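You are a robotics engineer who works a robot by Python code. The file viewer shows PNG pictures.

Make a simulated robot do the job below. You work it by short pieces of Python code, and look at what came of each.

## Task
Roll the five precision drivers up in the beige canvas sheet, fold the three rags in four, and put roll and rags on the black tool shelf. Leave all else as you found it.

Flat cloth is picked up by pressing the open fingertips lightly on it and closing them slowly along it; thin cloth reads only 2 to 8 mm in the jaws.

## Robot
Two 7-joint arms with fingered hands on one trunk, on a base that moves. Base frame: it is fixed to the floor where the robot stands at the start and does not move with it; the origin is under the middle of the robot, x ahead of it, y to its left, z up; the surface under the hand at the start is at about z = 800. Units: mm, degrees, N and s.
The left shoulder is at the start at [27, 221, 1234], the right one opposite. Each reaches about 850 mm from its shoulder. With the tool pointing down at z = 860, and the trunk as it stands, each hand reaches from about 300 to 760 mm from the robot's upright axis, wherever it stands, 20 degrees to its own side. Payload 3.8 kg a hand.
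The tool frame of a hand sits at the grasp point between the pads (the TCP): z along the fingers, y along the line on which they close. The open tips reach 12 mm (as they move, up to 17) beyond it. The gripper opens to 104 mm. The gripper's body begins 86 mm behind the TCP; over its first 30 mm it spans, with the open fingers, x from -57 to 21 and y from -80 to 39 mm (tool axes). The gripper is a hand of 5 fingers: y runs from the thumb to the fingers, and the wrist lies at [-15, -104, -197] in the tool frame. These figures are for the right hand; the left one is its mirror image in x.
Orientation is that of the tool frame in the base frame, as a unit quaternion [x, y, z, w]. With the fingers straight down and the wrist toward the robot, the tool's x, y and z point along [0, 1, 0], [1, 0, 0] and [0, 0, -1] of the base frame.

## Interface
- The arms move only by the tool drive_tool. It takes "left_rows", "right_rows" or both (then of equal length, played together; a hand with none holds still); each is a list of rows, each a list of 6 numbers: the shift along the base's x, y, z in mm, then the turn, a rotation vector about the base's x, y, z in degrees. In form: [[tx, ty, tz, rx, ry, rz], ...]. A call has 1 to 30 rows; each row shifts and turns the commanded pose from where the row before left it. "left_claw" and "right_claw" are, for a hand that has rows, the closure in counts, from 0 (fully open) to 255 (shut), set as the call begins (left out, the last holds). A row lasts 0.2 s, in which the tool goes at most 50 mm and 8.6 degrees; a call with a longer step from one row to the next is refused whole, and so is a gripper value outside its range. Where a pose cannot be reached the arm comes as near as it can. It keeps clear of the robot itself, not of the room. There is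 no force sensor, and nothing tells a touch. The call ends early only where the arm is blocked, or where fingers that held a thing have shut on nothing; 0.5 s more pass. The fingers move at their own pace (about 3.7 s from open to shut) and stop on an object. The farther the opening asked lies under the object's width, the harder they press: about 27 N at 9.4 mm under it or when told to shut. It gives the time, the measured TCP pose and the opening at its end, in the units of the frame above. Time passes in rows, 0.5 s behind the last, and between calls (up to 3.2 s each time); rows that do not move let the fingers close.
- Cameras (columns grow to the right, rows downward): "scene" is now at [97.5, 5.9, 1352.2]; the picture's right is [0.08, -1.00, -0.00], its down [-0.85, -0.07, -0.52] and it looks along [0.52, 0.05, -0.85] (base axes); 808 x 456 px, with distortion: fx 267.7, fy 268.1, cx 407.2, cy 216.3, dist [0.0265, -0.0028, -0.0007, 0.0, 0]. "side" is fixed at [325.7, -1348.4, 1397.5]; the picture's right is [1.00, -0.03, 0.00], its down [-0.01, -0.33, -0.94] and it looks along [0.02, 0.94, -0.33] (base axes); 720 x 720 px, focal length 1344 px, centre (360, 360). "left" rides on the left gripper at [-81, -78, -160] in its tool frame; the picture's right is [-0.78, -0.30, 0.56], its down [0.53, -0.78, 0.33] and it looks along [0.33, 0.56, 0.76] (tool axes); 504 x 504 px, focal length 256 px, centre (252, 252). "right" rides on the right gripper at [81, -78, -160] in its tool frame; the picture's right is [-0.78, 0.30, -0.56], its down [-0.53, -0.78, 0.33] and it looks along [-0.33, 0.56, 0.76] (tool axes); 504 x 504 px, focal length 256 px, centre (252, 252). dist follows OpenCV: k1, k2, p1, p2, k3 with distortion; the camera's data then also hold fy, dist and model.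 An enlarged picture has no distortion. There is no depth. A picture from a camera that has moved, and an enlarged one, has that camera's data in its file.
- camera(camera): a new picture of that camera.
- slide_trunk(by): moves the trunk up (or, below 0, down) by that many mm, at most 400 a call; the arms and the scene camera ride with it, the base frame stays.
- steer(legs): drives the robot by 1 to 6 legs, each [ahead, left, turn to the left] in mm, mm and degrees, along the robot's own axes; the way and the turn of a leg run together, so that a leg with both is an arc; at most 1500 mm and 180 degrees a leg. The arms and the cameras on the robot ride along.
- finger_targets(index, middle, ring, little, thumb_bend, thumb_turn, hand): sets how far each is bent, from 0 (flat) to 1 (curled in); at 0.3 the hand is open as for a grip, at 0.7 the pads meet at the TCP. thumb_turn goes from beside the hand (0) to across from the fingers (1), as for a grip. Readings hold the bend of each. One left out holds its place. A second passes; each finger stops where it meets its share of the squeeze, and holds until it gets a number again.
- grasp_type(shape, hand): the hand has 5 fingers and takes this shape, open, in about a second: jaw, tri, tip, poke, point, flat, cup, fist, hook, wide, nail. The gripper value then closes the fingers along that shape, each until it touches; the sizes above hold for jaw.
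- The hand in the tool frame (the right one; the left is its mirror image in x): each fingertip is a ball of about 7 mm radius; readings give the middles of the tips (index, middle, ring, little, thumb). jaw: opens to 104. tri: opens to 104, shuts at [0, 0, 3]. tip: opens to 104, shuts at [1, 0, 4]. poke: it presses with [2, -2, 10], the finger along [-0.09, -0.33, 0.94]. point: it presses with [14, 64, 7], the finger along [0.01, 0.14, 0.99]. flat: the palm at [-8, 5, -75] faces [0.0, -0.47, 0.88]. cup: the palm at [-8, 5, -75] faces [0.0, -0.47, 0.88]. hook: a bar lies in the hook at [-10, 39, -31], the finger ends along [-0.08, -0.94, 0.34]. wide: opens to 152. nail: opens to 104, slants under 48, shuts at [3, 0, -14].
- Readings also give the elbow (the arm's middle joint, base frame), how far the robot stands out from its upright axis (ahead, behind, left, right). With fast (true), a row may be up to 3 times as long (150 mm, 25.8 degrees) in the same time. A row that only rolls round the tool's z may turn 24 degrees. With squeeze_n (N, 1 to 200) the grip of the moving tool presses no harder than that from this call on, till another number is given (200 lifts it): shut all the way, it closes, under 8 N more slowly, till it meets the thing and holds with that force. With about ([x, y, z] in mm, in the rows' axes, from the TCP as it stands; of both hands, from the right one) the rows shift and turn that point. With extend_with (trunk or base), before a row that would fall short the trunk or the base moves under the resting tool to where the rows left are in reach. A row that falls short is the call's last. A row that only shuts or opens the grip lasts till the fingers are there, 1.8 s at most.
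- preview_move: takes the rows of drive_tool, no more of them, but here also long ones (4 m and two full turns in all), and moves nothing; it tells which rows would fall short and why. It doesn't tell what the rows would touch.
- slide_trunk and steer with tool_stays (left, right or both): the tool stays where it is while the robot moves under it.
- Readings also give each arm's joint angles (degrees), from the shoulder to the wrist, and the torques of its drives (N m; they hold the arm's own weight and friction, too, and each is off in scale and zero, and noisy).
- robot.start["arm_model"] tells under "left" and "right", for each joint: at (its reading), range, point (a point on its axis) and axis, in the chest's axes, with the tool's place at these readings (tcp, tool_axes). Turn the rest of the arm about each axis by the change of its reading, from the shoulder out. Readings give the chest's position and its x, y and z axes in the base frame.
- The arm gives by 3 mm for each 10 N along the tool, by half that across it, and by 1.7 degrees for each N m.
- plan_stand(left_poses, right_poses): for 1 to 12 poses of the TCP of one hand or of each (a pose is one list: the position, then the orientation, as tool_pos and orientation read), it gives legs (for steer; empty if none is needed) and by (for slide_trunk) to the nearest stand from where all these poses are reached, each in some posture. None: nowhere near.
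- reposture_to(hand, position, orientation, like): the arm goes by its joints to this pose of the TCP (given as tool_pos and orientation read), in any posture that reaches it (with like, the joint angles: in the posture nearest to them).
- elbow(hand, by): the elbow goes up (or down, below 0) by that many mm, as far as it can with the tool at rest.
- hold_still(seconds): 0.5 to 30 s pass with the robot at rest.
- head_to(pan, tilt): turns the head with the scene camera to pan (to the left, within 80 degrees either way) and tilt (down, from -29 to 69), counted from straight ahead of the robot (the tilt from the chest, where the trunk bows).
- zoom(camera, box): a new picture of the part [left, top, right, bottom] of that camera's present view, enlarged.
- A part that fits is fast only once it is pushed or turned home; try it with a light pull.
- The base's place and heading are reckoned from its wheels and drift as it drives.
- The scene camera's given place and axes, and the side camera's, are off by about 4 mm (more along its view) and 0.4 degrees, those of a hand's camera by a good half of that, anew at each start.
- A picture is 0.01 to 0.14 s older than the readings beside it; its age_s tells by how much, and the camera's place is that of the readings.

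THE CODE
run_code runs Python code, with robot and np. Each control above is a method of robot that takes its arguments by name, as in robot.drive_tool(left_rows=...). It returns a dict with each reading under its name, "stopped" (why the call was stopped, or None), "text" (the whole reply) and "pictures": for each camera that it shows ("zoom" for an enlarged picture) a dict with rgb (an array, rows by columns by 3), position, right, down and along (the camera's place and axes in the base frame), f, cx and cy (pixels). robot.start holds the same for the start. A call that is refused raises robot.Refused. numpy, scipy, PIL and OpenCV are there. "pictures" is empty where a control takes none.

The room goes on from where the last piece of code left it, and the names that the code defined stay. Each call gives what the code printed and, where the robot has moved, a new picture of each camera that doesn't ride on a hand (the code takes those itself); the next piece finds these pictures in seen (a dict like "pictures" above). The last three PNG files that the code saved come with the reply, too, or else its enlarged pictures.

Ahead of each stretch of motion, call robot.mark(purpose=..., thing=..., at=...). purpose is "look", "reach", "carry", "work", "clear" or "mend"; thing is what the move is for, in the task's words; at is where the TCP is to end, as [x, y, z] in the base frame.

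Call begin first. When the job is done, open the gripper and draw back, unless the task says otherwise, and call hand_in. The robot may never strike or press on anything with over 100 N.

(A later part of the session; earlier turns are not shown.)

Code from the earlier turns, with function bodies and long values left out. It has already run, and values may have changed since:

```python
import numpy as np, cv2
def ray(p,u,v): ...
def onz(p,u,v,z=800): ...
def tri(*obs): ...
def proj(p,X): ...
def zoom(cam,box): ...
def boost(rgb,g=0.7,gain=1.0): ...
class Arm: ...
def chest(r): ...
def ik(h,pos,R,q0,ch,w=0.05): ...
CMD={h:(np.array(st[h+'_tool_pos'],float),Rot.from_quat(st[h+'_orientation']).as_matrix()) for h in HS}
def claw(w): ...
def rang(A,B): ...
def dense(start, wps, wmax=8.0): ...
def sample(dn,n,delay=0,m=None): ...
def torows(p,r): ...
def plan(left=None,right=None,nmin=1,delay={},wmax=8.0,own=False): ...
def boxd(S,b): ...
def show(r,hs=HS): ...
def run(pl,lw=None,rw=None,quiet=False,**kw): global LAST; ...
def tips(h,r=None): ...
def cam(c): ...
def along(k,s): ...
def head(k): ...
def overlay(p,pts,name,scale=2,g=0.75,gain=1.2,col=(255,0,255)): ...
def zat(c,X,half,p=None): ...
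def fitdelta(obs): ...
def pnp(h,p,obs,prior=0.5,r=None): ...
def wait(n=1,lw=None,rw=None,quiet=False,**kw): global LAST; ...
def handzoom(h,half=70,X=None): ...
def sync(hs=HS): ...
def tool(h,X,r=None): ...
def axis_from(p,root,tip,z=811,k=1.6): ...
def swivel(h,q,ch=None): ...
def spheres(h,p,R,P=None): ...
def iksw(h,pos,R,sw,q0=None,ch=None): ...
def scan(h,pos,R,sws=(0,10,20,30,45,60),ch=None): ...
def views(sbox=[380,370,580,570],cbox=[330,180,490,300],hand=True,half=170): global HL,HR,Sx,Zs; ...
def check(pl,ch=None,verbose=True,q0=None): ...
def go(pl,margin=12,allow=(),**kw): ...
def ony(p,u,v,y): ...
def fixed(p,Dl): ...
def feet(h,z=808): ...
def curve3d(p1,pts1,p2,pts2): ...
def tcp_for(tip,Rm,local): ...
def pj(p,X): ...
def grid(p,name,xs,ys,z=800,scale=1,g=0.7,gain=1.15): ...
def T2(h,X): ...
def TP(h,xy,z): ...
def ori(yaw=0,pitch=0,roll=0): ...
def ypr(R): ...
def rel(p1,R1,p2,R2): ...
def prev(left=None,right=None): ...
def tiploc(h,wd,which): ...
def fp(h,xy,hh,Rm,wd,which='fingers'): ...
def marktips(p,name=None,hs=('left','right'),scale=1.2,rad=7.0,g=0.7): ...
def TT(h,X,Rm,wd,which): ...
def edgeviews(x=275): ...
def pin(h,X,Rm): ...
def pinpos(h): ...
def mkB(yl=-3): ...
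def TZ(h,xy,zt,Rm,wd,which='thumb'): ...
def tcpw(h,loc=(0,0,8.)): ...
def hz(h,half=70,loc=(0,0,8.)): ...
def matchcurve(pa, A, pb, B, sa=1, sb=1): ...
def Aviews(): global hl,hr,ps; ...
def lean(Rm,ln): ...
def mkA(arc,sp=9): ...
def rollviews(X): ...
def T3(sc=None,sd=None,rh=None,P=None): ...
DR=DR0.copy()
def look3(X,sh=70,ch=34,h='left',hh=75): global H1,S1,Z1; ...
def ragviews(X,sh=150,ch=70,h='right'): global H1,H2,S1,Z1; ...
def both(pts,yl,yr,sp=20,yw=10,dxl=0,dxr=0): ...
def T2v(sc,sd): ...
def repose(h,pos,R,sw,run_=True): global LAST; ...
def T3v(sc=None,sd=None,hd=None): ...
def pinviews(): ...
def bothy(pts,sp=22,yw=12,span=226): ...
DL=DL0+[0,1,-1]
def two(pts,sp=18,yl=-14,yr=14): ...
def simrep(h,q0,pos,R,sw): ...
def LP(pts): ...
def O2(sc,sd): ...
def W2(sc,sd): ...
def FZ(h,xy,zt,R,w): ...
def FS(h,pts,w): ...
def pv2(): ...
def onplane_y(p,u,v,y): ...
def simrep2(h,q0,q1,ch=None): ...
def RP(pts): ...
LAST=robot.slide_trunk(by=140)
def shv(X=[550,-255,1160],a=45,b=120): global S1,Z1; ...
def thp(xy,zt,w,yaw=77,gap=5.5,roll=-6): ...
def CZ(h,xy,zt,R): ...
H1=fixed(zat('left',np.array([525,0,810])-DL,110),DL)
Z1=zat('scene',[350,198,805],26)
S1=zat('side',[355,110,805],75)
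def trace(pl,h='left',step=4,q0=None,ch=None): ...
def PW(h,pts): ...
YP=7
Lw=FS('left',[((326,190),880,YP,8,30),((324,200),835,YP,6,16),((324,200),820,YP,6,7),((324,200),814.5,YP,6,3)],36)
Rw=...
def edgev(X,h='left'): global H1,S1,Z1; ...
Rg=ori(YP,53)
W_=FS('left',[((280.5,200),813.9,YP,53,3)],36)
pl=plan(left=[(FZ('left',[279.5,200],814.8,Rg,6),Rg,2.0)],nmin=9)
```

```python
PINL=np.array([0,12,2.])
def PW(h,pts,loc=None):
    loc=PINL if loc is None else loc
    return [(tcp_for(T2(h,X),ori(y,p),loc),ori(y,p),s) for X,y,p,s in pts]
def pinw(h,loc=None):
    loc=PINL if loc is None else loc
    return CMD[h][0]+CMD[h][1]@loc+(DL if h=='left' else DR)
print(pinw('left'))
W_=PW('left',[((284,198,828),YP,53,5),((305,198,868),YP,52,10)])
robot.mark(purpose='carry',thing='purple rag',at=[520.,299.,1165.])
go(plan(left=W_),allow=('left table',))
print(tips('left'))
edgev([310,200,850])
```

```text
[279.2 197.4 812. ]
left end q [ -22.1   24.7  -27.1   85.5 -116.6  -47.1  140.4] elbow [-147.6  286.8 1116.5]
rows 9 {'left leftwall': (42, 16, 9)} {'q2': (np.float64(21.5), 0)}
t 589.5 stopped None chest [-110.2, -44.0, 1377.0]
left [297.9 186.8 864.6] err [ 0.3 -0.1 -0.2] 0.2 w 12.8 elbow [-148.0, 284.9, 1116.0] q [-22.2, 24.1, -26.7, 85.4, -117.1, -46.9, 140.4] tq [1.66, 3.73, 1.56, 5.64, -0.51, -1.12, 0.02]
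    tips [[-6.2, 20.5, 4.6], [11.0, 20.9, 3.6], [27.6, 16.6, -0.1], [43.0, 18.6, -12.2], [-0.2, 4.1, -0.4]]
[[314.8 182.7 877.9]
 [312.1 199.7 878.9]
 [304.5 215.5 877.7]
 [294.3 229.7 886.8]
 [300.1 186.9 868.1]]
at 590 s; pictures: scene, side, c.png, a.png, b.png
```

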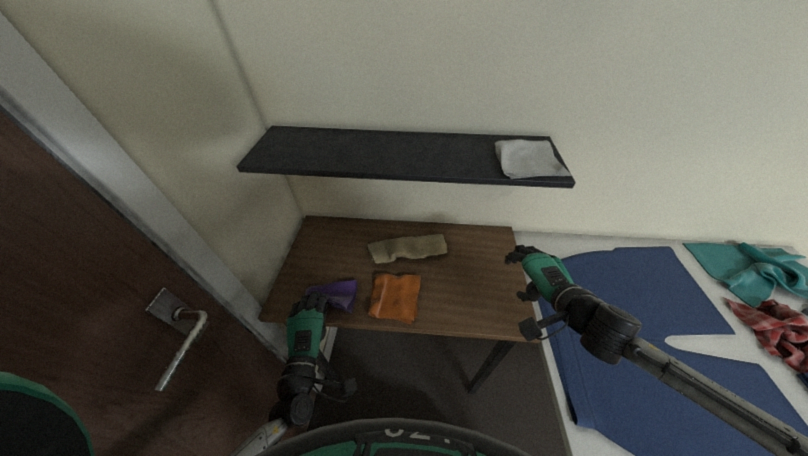

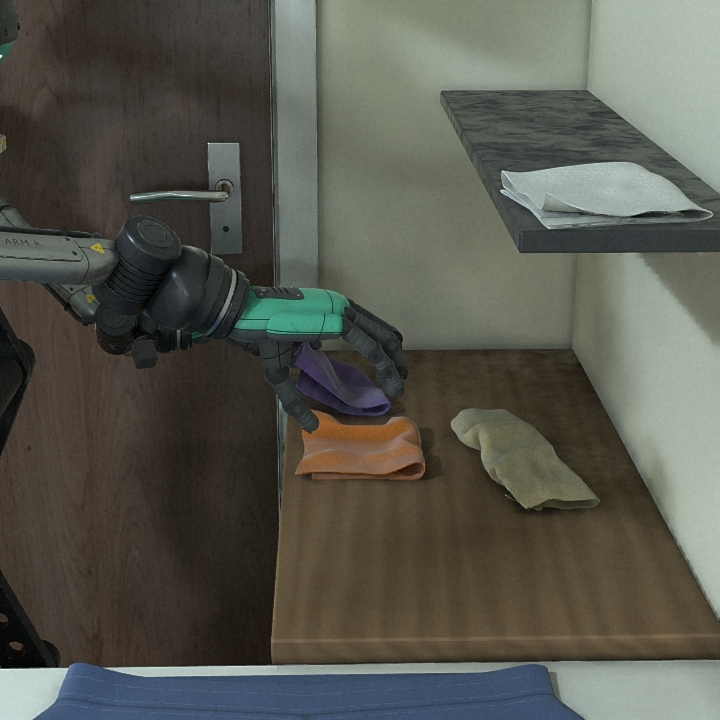

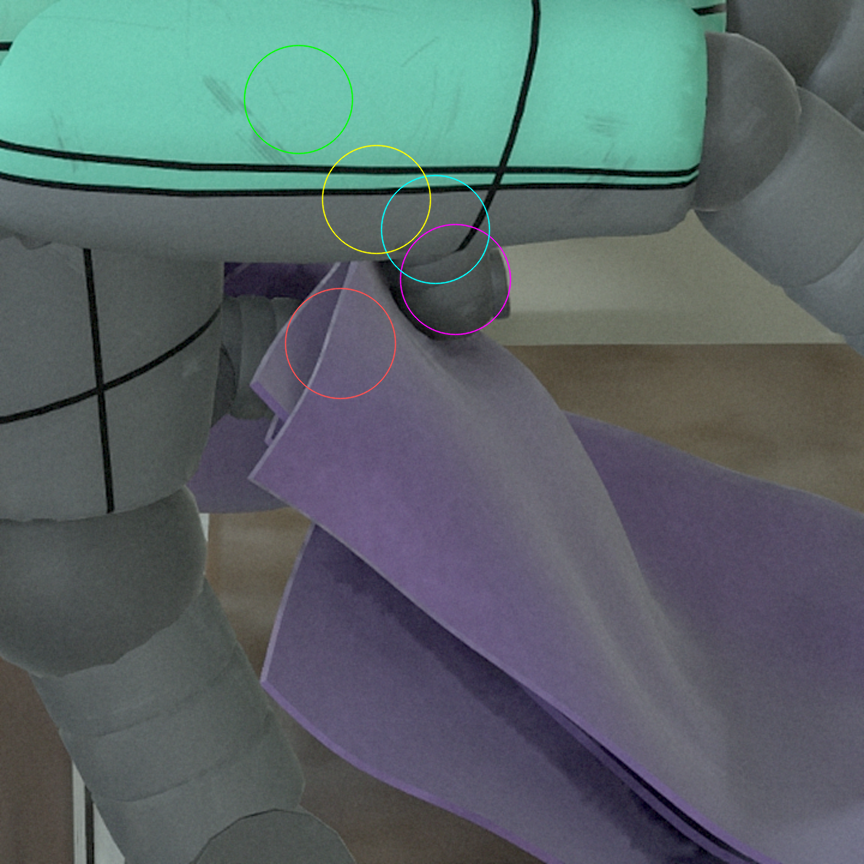

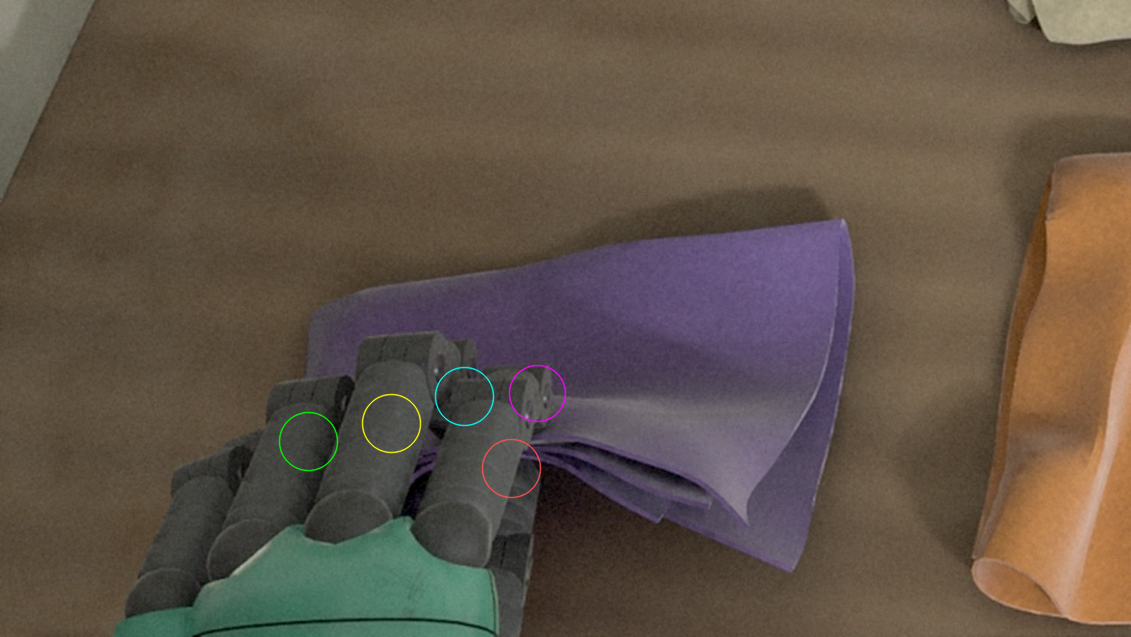

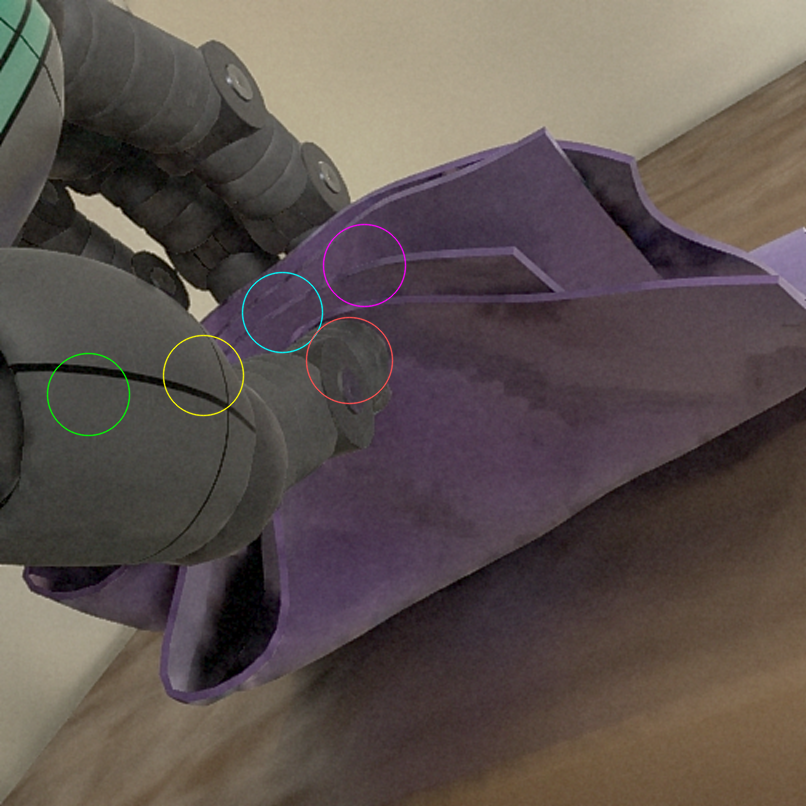

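```python
W_=PW('left',[((340,195,935),YP,52,20),((385,185,1060),YP+3,50,34),((400,185,1200),YP+5,50,38),((440,195,1300),YP+7,52,32)])
W2=PW('left',[((520,255,1305),YP+2,52,25),((590,305,1285),1,55,12),((560,305,1195),1,55,12),((530,305,1168),1,52,8)])
pl=plan(left=W_+W2);check(pl);trace(pl,step=3)
print(robot.preview_move(left_rows=torows(*plan(left=W_)['left']))['text'])
print(swivel('left',np.array(LAST['left_joint angles'])))
```

```text
left end q [  5.2  34.9  -1.9 103.6   2.2 -19.4  32.8] elbow [ -18.6  343.3 1140.9]
rows 41 {'left leftwall': (-30, 16, 28), 'left lever': (43, 16, 16), 'left shelf': (3, 13, 41)} {'q2': (np.float64(16.0), 7)}
0 [298. 187. 865.] E [-149.  286. 1116.] q [ -22.   24.  -27.   86. -117.  -47.  141.] sw 35
3 [321. 185. 908.] E [-156.  286. 1119.] q [ -24.   24.  -22.   95. -112.  -40.  132.] sw 31
6 [355. 179. 984.] E [-167.  258. 1112.] q [-26.  17. -13. 110. -96. -28. 108.] sw 18
9 [ 381.  173. 1084.] E [-139.  276. 1110.] q [-20.  21. -15. 125. -59. -36.  71.] sw 20
12 [ 392.  173. 1196.] E [ -82.  299. 1110.] q [ -9.  26. -15. 137. -37. -54.  51.] sw 26
15 [ 421.  179. 1286.] E [   0.  294. 1117.] q [  9.  25. -15. 138. -25. -66.  40.] sw 27
18 [ 482.  219. 1301.] E [  33.  316. 1140.] q [ 17.  29.  -9. 126. -12. -58.  38.] sw 31
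21 [ 526.  253. 1301.] E [  47.  335. 1159.] q [ 21.  34.  -7. 115.  -2. -48.  35.] sw 34
24 [ 554.  274. 1296.] E [  55.  346. 1172.] q [ 24.  36.  -8. 107.   3. -40.  34.] sw 36
27 [ 582.  294. 1285.] E [  61.  359. 1187.] q [ 27.  40. -10.  98.  10. -29.  32.] sw 40
30 [ 576.  295. 1250.] E [  46.  354. 1174.] q [ 22.  38.  -9.  97.   8. -24.  32.] sw 40
33 [ 565.  295. 1217.] E [  28.  345. 1158.] q [ 17.  36.  -6.  98.   4. -21.  32.] sw 38
36 [ 550.  295. 1187.] E [   9.  339. 1145.] q [ 12.  34.  -4.  99.   2. -18.  32.] sw 37
39 [ 532.  295. 1171.] E [  -9.  342. 1142.] q [  8.  35.  -3. 102.   2. -19.  33.] sw 38
41 [ 523.  295. 1165.] E [ -19.  343. 1141.] q [  5.  35.  -2. 104.   2. -19.  33.] sw 39
every row is in reach
left fingertips at the last pose, as now bent (base frame): [[450.0, 181.0, 1311.0], [446.0, 197.0, 1311.0], [437.0, 211.0, 1310.0], [425.0, 225.0, 1319.0], [436.0, 183.0, 1300.0]]
(np.float64(34.2), 497, array([-148.3,  284.3, 1115.4]))
at 590 s; pictures: scene, side
```

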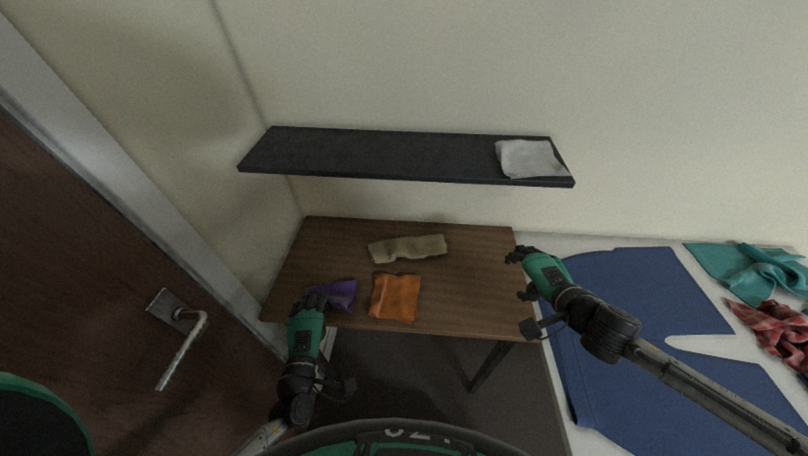

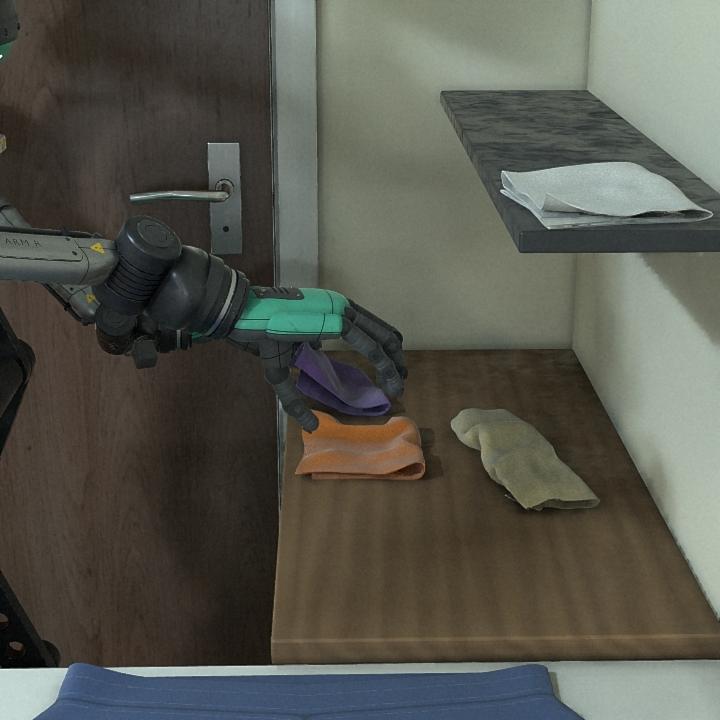

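```python
W_=PW('left',[((345,192,935),YP,52,18),((385,150,1070),YP+2,50,32)])
pl=plan(left=W_);trace(pl,step=2)
go(pl,allow=('left table',))
print(swivel('left',np.array(LAST['left_joint angles'])))
def hangv(X):
    global Z1,S1,H1
    S1=zat('side',X,110);Z1=zat('scene',X,55);H1=fixed(cam('left'),DL)
    marktips(S1,'c.png',hs=());marktips(Z1,'a.png',scale=1.3,hs=());marktips(H1,'b.png',scale=1.6,hs=())
hangv([395,150,1020])
```

```text
0 [298. 187. 865.] E [-149.  286. 1116.] q [ -22.   24.  -27.   86. -117.  -47.  141.] sw 35
2 [313. 186. 887.] E [-151.  286. 1117.] q [ -23.   24.  -24.   90. -114.  -43.  136.] sw 33
4 [331. 183. 918.] E [-154.  283. 1117.] q [ -24.   23.  -21.   96. -110.  -38.  130.] sw 29
6 [351. 175. 965.] E [-163.  264. 1113.] q [ -25.   19.  -16.  106. -102.  -30.  116.] sw 20
8 [ 369.  157. 1023.] E [-161.  240. 1105.] q [-24.  14. -14. 116. -81. -27.  89.] sw 11
10 [ 377.  139. 1067.] E [-146.  242. 1101.] q [-21.  15. -17. 122. -66. -33.  72.] sw 10
left end q [-21.   14.5 -17.4 121.9 -66.2 -33.   71.7] elbow [-146.   241.8 1101.2]
rows 10 {'left leftwall': (43, 16, 2)} {'q2': (np.float64(13.7), 8)}
t 592.3 stopped None chest [-110.3, -44.3, 1377.1]
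left [ 377.7  137.8 1067.6] err [ 0.3 -0.8  0.5] 0.3 w 12.8 elbow [-147.0, 237.9, 1101.1] q [-21.2, 13.8, -17.0, 121.8, -66.6, -32.3, 71.6] tq [4.25, 0.86, 0.81, 7.44, -0.56, 0.29, -0.05]
    tips [[-6.2, 20.5, 4.6], [11.0, 20.9, 3.6], [27.6, 16.6, -0.1], [43.0, 18.6, -12.2], [-0.2, 4.1, -0.4]]
(np.float64(9.2), 355, array([-147.1,  238.2, 1100.8]))
at 593 s; pictures: scene, side, c.png, a.png, b.png
```

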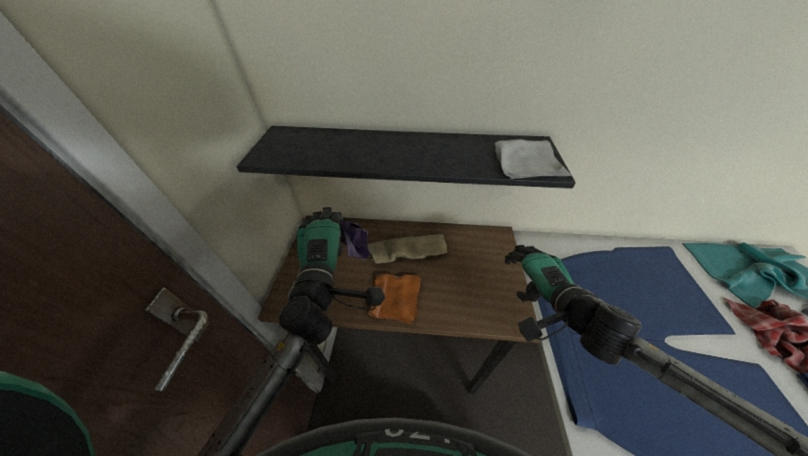

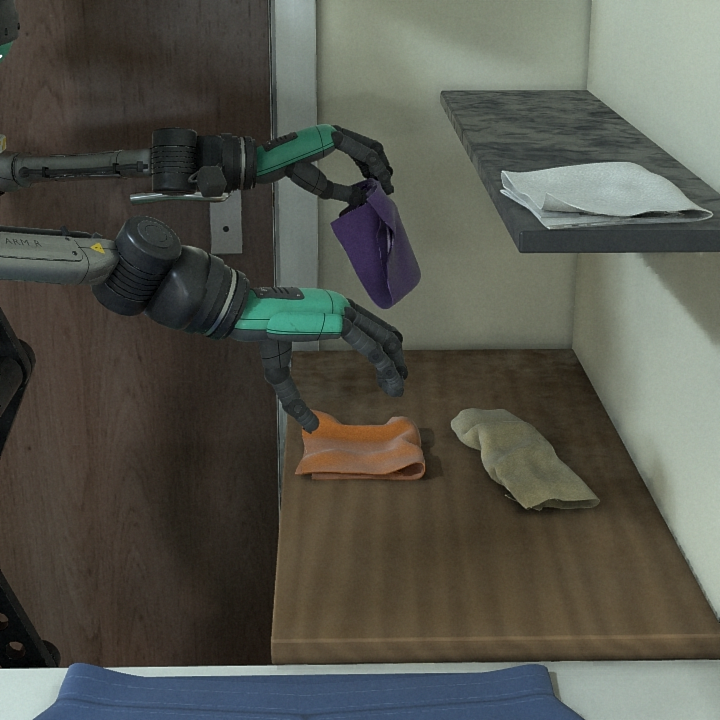

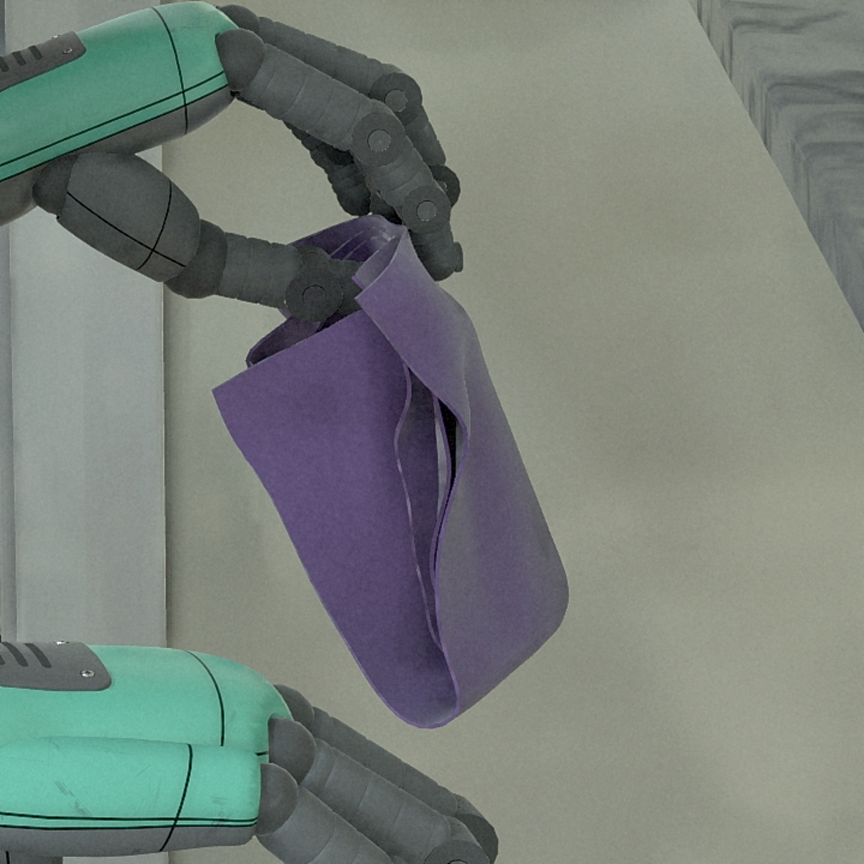

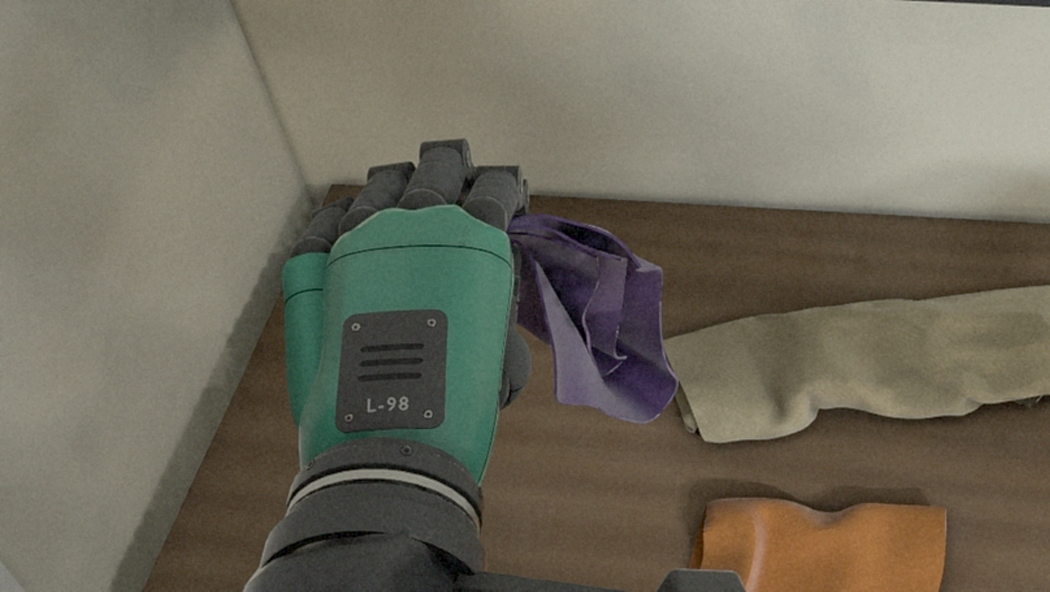

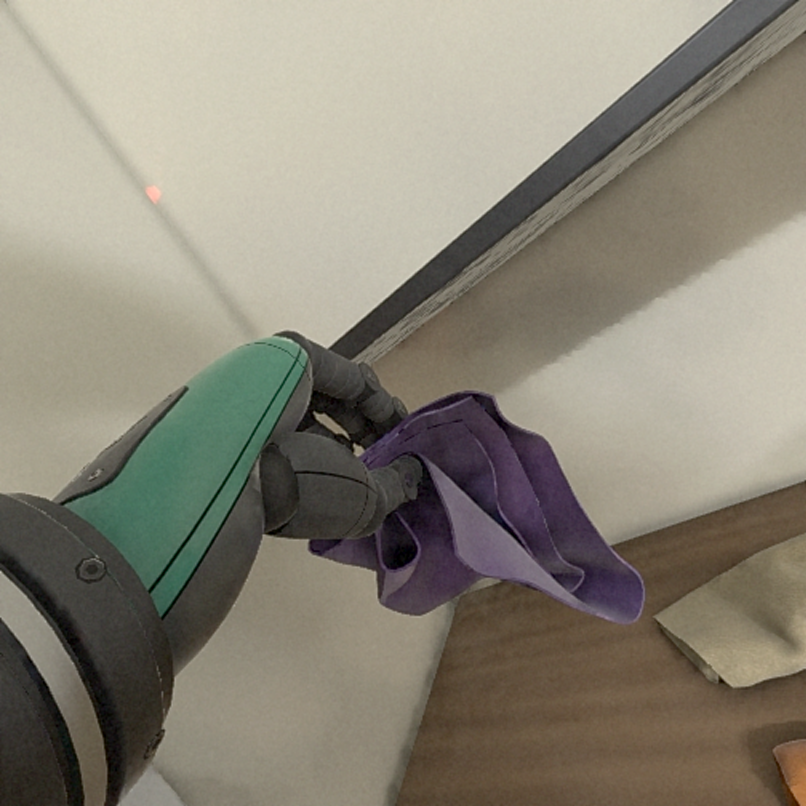

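```python
W_=PW('left',[((398,150,1200),YP+4,50,36),((425,165,1295),YP+7,52,32),((480,215,1312),YP+6,52,28)])
W2=PW('left',[((560,290,1312),5,52,25),((598,303,1305),0,52,12)])
pl=plan(left=W_+W2);trace(pl,step=2);check(pl)
pl=plan(left=W_)
go(pl)
print(swivel('left',np.array(LAST['left_joint angles'])))
pl=plan(left=W2+PW('left',[((556,303,1217),0,52,10),((530,303,1168),0,52,8)]));trace(pl,step=2);check(pl)
```

```text
0 [ 377.  139. 1067.] E [-147.  239. 1101.] q [-21.  14. -17. 122. -66. -32.  71.] sw 9
2 [ 380.  138. 1119.] E [-131.  251. 1100.] q [-18.  17. -18. 129. -54. -40.  60.] sw 12
4 [ 389.  138. 1188.] E [ -89.  256. 1095.] q [-10.  18. -19. 136. -42. -51.  47.] sw 15
6 [ 400.  142. 1250.] E [ -40.  248. 1094.] q [  1.  16. -19. 139. -35. -61.  38.] sw 16
8 [ 427.  160. 1298.] E [  12.  246. 1104.] q [ 11.  15. -16. 136. -28. -66.  33.] sw 18
10 [ 466.  196. 1308.] E [  36.  265. 1118.] q [ 16.  19. -10. 129. -19. -62.  31.] sw 21
12 [ 500.  232. 1309.] E [  46.  292. 1134.] q [ 19.  24.  -5. 122.  -8. -55.  29.] sw 24
14 [ 534.  266. 1309.] E [  55.  320. 1154.] q [ 23.  30.  -3. 113.   4. -47.  26.] sw 28
16 [ 564.  284. 1308.] E [  68.  336. 1173.] q [ 27.  34.  -4. 104.  12. -40.  22.] sw 32
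18 [ 585.  292. 1303.] E [  77.  345. 1188.] q [ 31.  36.  -7.  97.  19. -35.  19.] sw 35
19 [ 591.  293. 1302.] E [  80.  348. 1192.] q [ 32.  37.  -8.  95.  21. -34.  18.] sw 35
left end q [ 31.8  36.6  -8.2  95.5  21.  -33.7  18.2] elbow [  79.9  347.5 1191.6]
rows 19 {'left leftwall': (-19, 16, 19)} {'q2': (np.float64(13.9), 0)}
left end q [ 17.   19.3  -9.1 127.9 -17.2 -60.9  30.7] elbow [  38.9  268.8 1120.9]
rows 11 {} {'q2': (np.float64(13.9), 0)}
t 595.3 stopped None chest [-110.5, -44.0, 1376.8]
left [ 473.6  203.1 1309.2] err [0.8 0.1 0.4] 0.3 w 12.8 elbow [39.0, 262.1, 1118.0] q [16.9, 17.8, -8.6, 127.8, -17.6, -60.3, 29.2] tq [9.68, 2.24, 2.46, 5.45, -0.57, 1.15, 0.01]
    tips [[-6.2, 20.5, 4.6], [11.0, 20.9, 3.6], [27.6, 16.6, -0.1], [43.0, 18.6, -12.2], [0.1, 3.1, -0.3]]
(np.float64(19.5), 328, array([  38.9,  262. , 1118.2]))
0 [ 473.  203. 1309.] E [  39.  262. 1118.] q [ 17.  18.  -9. 128. -17. -61.  29.] sw 20
2 [ 494.  233. 1309.] E [  43.  286. 1129.] q [ 18.  22.  -4. 123.  -8. -55.  27.] sw 23
4 [ 531.  266. 1309.] E [  55.  313. 1149.] q [ 22.  28.  -2. 114.   3. -47.  24.] sw 27
6 [ 563.  284. 1308.] E [  70.  330. 1169.] q [ 27.  32.  -4. 104.  12. -41.  21.] sw 30
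8 [ 585.  291. 1305.] E [  80.  338. 1183.] q [ 31.  34.  -6.  98.  18. -36.  18.] sw 32
10 [ 586.  293. 1288.] E [  73.  343. 1182.] q [ 29.  35.  -6.  96.  21. -33.  17.] sw 34
12 [ 578.  293. 1271.] E [  60.  342. 1172.] q [ 26.  35.  -5.  98.  19. -31.  17.] sw 34
14 [ 569.  293. 1253.] E [  47.  341. 1164.] q [ 22.  35.  -4.  99.  18. -30.  18.] sw 34
16 [ 560.  293. 1235.] E [  34.  339. 1156.] q [ 18.  34.  -3. 101.  17. -28.  18.] sw 34
18 [ 551.  293. 1218.] E [  21.  336. 1148.] q [ 15.  33.  -2. 102.  16. -26.  18.] sw 34
20 [ 543.  293. 1203.] E [  10.  334. 1142.] q [ 12.  33.  -1. 102.  15. -24.  18.] sw 34
22 [ 536.  293. 1189.] E [   0.  331. 1137.] q [ 10.  32.   0. 103.  15. -22.  18.] sw 34
24 [ 528.  293. 1175.] E [ -10.  329. 1133.] q [  7.  31.   1. 103.  14. -21.  18.] sw 34
26 [ 523.  293. 1165.] E [ -18.  326. 1130.] q [  5.  31.   1. 103.  13. -19.  18.] sw 34
left end q [  5.3  30.6   1.3 103.4  13.3 -19.3  17.8] elbow [ -17.6  326.3 1129.8]
rows 26 {'left leftwall': (-14, 16, 9), 'left shelf': (3, 13, 26)} {'q2': (np.float64(17.8), 0)}
at 595 s; pictures: scene, side
```

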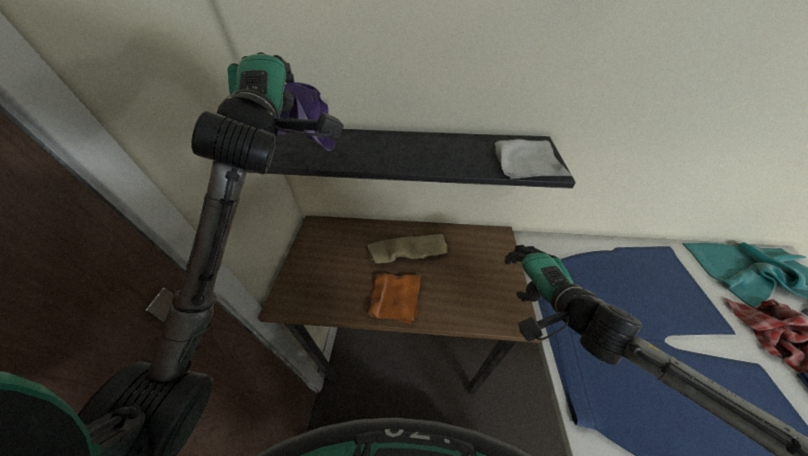

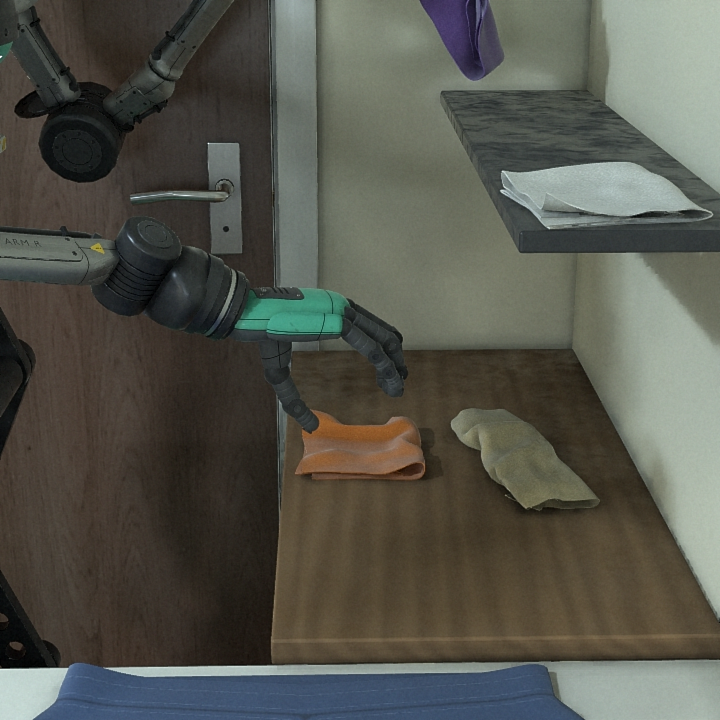

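```python
c0=CMD['left']
LAST=robot.elbow(hand='left',by=-14)
print(LAST['stopped'],swivel('left',np.array(LAST['left_joint angles'])),LAST['left_tool_pos'],c0[0])
W2=PW('left',[((560,288,1308),5,52,25),((596,303,1296),0,52,12),((594,303,1272),0,52,7)])
pl=plan(left=W2+PW('left',[((556,303,1217),0,52,10),((530,303,1170),0,48,8)]));res=check(pl)
assert res.get('left leftwall',(99,))[0]>14
go(plan(left=W2))
print(swivel('left',np.array(LAST['left_joint angles'])))
def hangv(X,a=110,b=55,hh=120,h='left'):
    global Z1,S1,H1
    D_=DL if h=='left' else DR
    S1=zat('side',X,a);Z1=zat('scene',X,b);H1=fixed(zat(h,np.array(X)-D_,hh),D_)
    marktips(S1,'c.png',hs=());marktips(Z1,'a.png',scale=1.3,hs=());marktips(H1,'b.png',scale=1.7,hs=())
hangv([590,303,1200],a=90)
```

```text
None (np.float64(13.0), 327, array([  38.1,  232.5, 1110. ])) [473.3, 202.5, 1309.3] [ 472.8  203.  1308.8]
left end q [  6.9  29.6   2.7 104.5  19.3 -26.3  11.2] elbow [ -10.3  321.7 1129.1]
rows 26 {'left leftwall': (3, 16, 9), 'left shelf': (8, 13, 26)} {'q2': (np.float64(11.8), 0)}
Traceback (most recent call last):
  File "code305", line 6, in <module>
    assert res.get('left leftwall',(99,))[0]>14
           ^^^^^^^^^^^^^^^^^^^^^^^^^^^^^^^^^^^^
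AssertionError
at 597 s; pictures: scene, side
```

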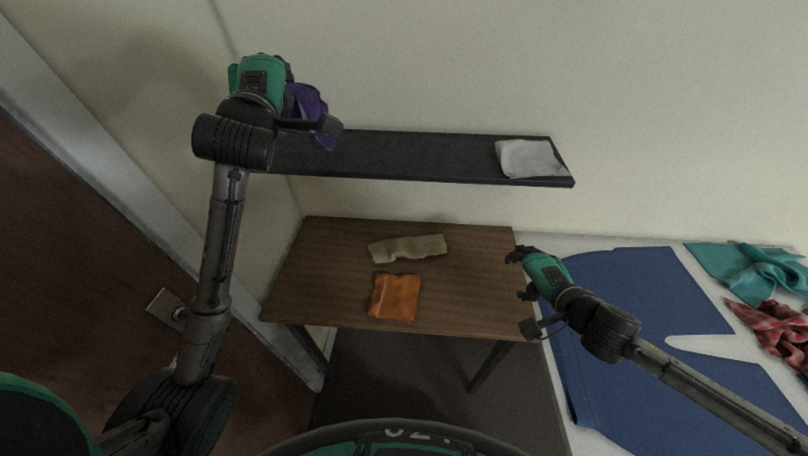

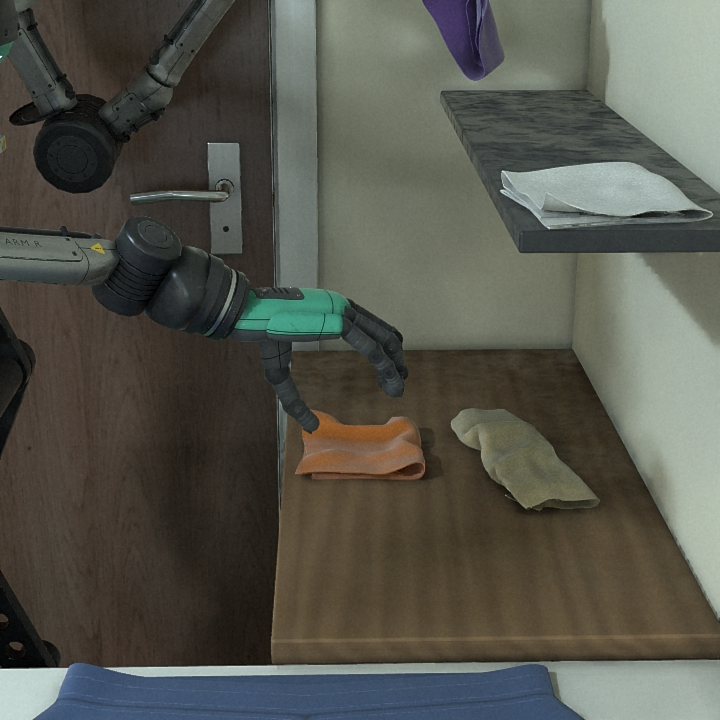

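```python
for ym,yf,pm,pf in [(5,0,52,52),(10,3,52,52),(12,5,52,52),(12,3,44,44),(12,3,60,60),(14,3,60,52),(3,3,45,52),(13,0,64,64),(13,7,52,52)]:
    W2=PW('left',[((560,288,1308),ym,pm,25),((596,301,1296),yf,pf,12),((594,301,1272),yf,pf,7)])
    pl=plan(left=W2+PW('left',[((556,301,1217),yf,pf,10),((530,301,1170),yf,48,8)]));print(ym,yf,pm,pf,end=' ');res=check(pl,verbose=False)
```

```text
5 0 52 52 rows 26 {'left leftwall': (4, 16, 9), 'left shelf': (8, 13, 26)} {'q2': (np.float64(11.8), 0)}
10 3 52 52 rows 26 {'left leftwall': (17, 16, 9), 'left lever': (43, 16, 18), 'left shelf': (8, 13, 26)} {'q2': (np.float64(11.8), 0)}
12 5 52 52 rows 26 {'left leftwall': (26, 16, 9), 'left lever': (43, 16, 18), 'left shelf': (8, 13, 26)} {'q2': (np.float64(11.8), 0)}
12 3 44 44 rows 26 {'left leftwall': (31, 16, 9), 'left lever': (43, 16, 21), 'left shelf': (8, 13, 26)} {'q2': (np.float64(11.8), 0)}
12 3 60 60 rows 26 {'left leftwall': (1, 16, 26), 'left lever': (43, 16, 17), 'left shelf': (8, 13, 26)} {'q2': (np.float64(11.8), 0)}
14 3 60 52 rows 26 {'left leftwall': (2, 16, 9), 'left shelf': (8, 13, 26)} {'q2': (np.float64(11.8), 0)}
3 3 45 52 rows 26 {'left leftwall': (25, 16, 5), 'left lever': (43, 16, 19), 'left shelf': (8, 13, 26)} {'q2': (np.float64(11.8), 0)}
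13 0 64 64 rows 26 {'left leftwall': (-29, 16, 26), 'left shelf': (8, 13, 26)} {'q2': (np.float64(11.8), 0)}
13 7 52 52 rows 26 {'left leftwall': (35, 16, 9), 'left lever': (44, 16, 18), 'left shelf': (8, 13, 26)} {'q2': (np.float64(11.8), 0)}
at 597 s; pictures: none, as the robot has not moved
```

```python
W2=PW('left',[((560,286,1308),9,44,25),((596,301,1296),2,44,12),((595,301,1270),2,44,7)])
pl=plan(left=W2+PW('left',[((556,301,1217),2,44,10),((530,301,1170),2,44,8)]));res=check(pl)
assert res.get('left leftwall',(99,))[0]>14
go(plan(left=W2))
print(swivel('left',np.array(LAST['left_joint angles'])))
def hangv(X,a=110,b=55,hh=120,h='left'):
    global Z1,S1,H1
    D_=DL if h=='left' else DR
    S1=zat('side',X,a);Z1=zat('scene',X,b);H1=fixed(zat(h,np.array(X)-D_,hh),D_)
    marktips(S1,'c.png',hs=());marktips(Z1,'a.png',scale=1.3,hs=());marktips(H1,'b.png',scale=1.7,hs=())
hangv([590,303,1200],a=90)
```

```text
left end q [  9.2  23.7   5.3 105.9  18.2 -35.    6.2] elbow [   1.7  296.1 1118.9]
rows 26 {'left leftwall': (28, 16, 9), 'left lever': (43, 16, 21), 'left shelf': (11, 13, 26)} {'q2': (np.float64(11.8), 0)}
left end q [ 31.3  25.   -0.1  95.3  19.7 -45.2   5.7] elbow [  92.6  299.6 1166.2]
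rows 13 {'left leftwall': (28, 16, 9)} {'q2': (np.float64(11.8), 0)}
t 600.4 stopped None chest [-110.3, -43.8, 1376.7]
left [ 586.8  290.3 1268.5] err [ 0.3 -0.4  0.4] 0.4 w 12.9 elbow [94.0, 297.8, 1165.9] q [31.4, 24.6, -0.1, 95.4, 18.7, -45.5, 6.0] tq [13.77, 4.8, 3.07, 6.19, -0.11, 1.24, 0.0]
    tips [[-5.5, 20.9, 2.9], [11.0, 20.9, 3.6], [27.6, 16.2, 0.0], [43.0, 18.6, -12.2], [-0.9, 3.5, -0.3]]
(np.float64(21.0), 462, array([  93.6,  298.5, 1165.6]))
at 602 s; pictures: scene, side, c.png, a.png, b.png
```

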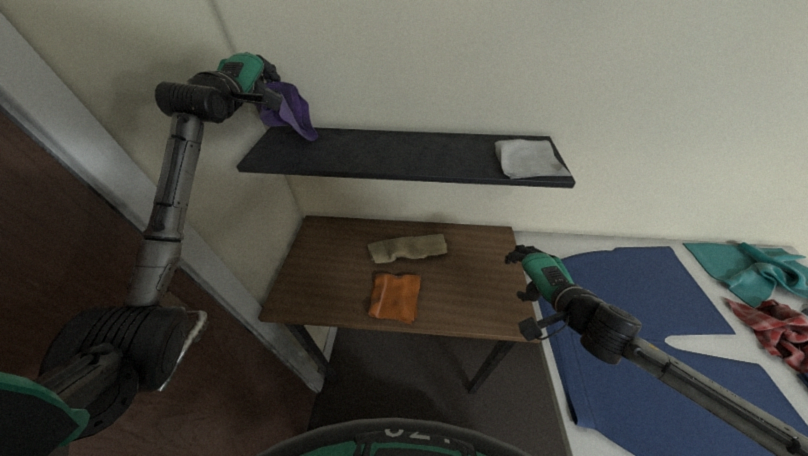

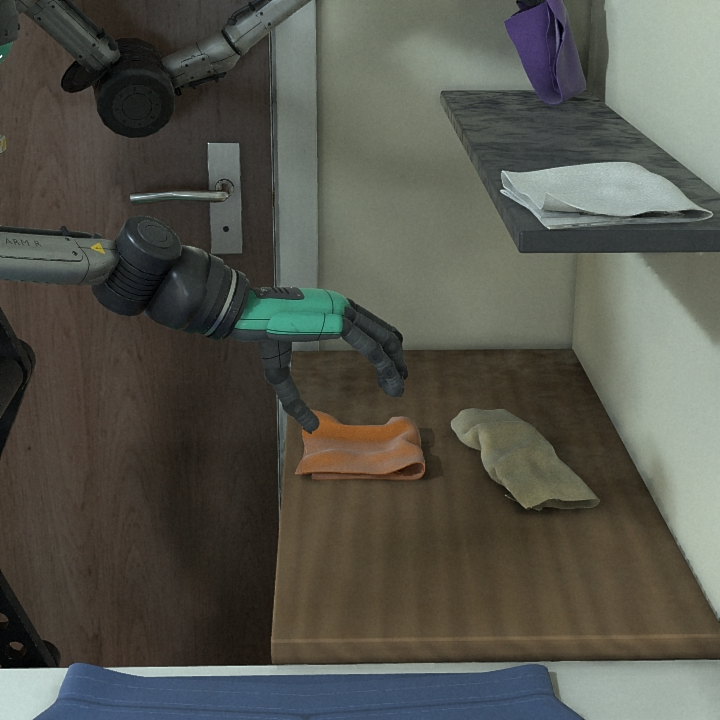

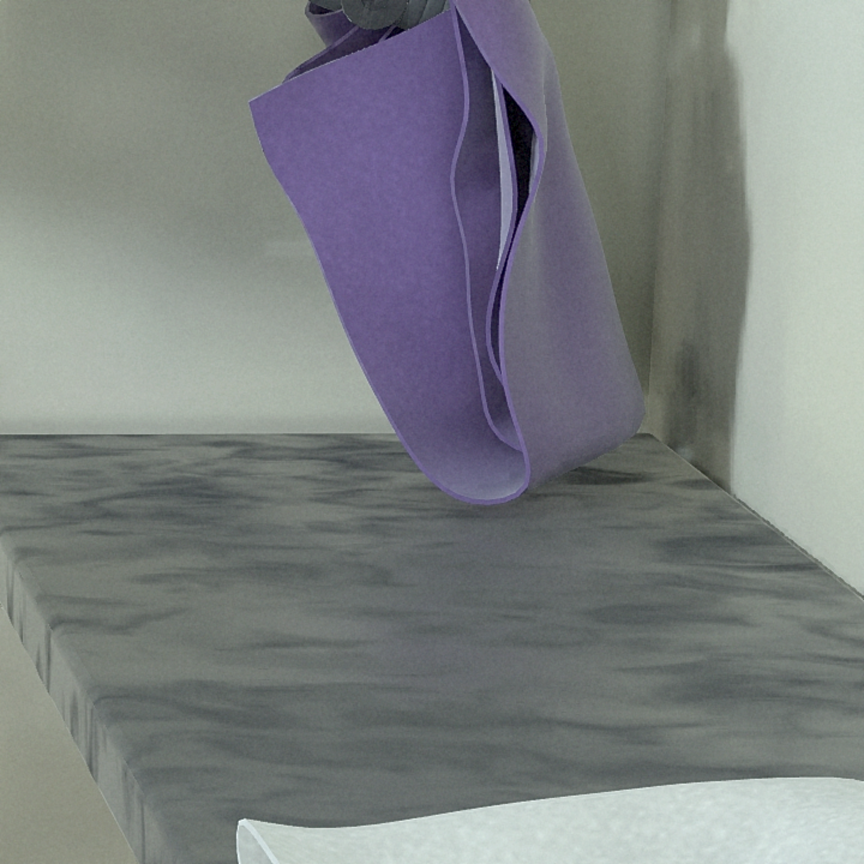

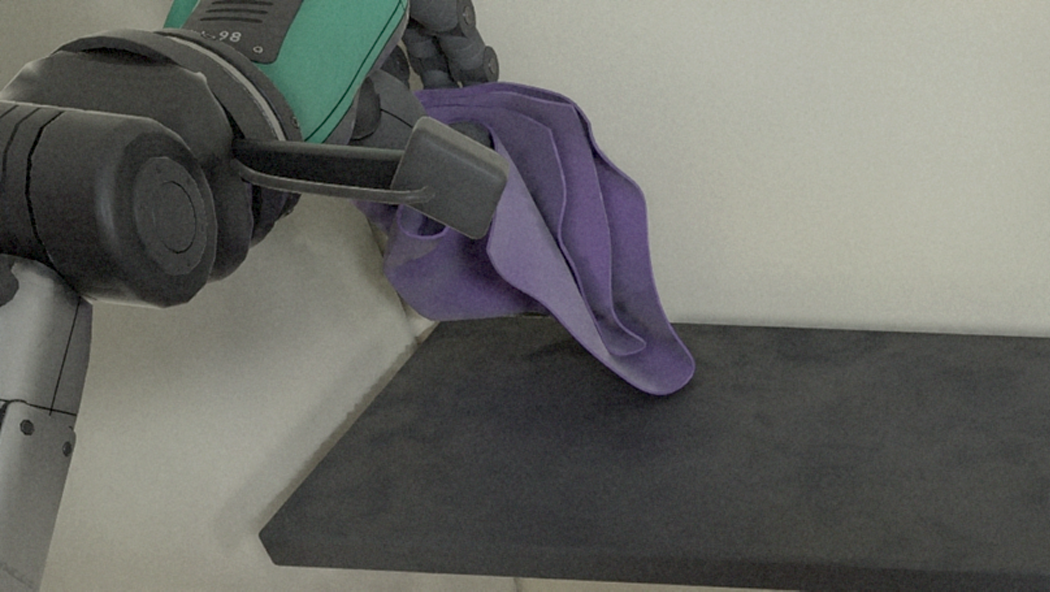

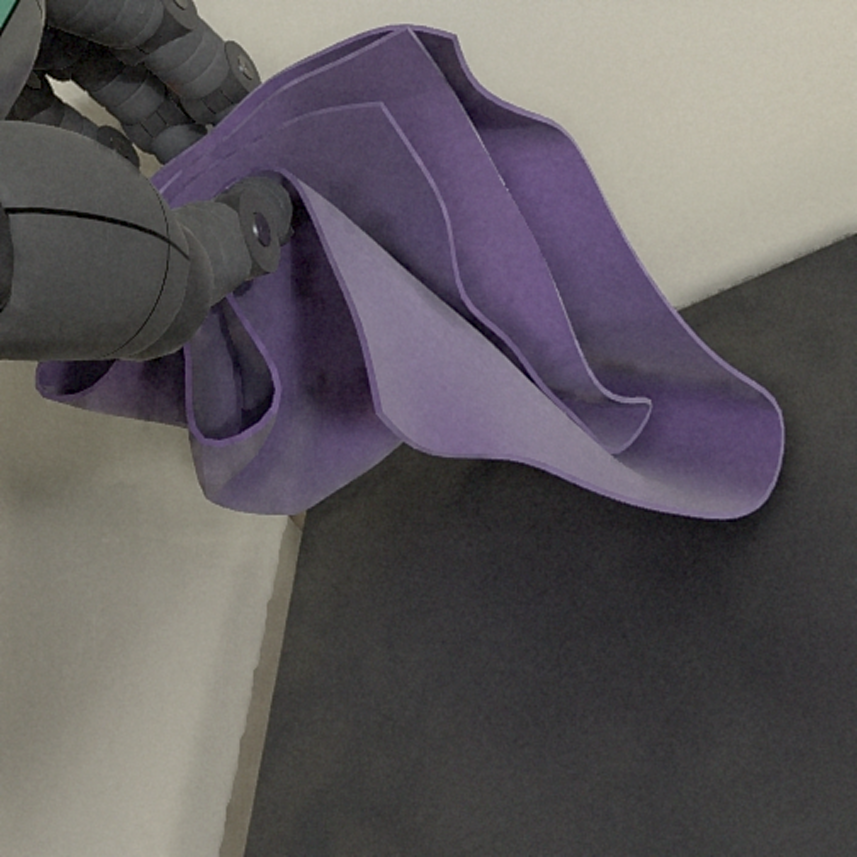

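```python
W3=PW('left',[((583,301,1243),2,44,8),((560,301,1212),2,46,8)])
go(plan(left=W3))
hangv([580,303,1180],a=85,b=48)
```

```text
left end q [ 17.6  23.9   3.3 101.9  18.2 -37.    6. ] elbow [  38.6  297.  1132. ]
rows 10 {'left leftwall': (29, 16, 1), 'left lever': (44, 16, 10)} {'q2': (np.float64(23.9), 10)}
t 604.0 stopped None chest [-110.4, -43.9, 1376.7]
left [ 552.5  290.3 1210. ] err [ 0.8 -0.4  0.2] 0.2 w 12.9 elbow [38.9, 297.1, 1132.1] q [17.8, 23.9, 3.1, 101.8, 17.8, -36.9, 6.3] tq [12.1, 6.12, 3.26, 6.26, 0.05, 1.14, -0.05]
    tips [[-5.5, 20.9, 2.9], [11.0, 20.9, 3.6], [27.6, 16.2, 0.0], [43.0, 18.6, -12.2], [-0.9, 3.5, -0.3]]
at 604 s; pictures: scene, side, c.png, a.png, b.png
```

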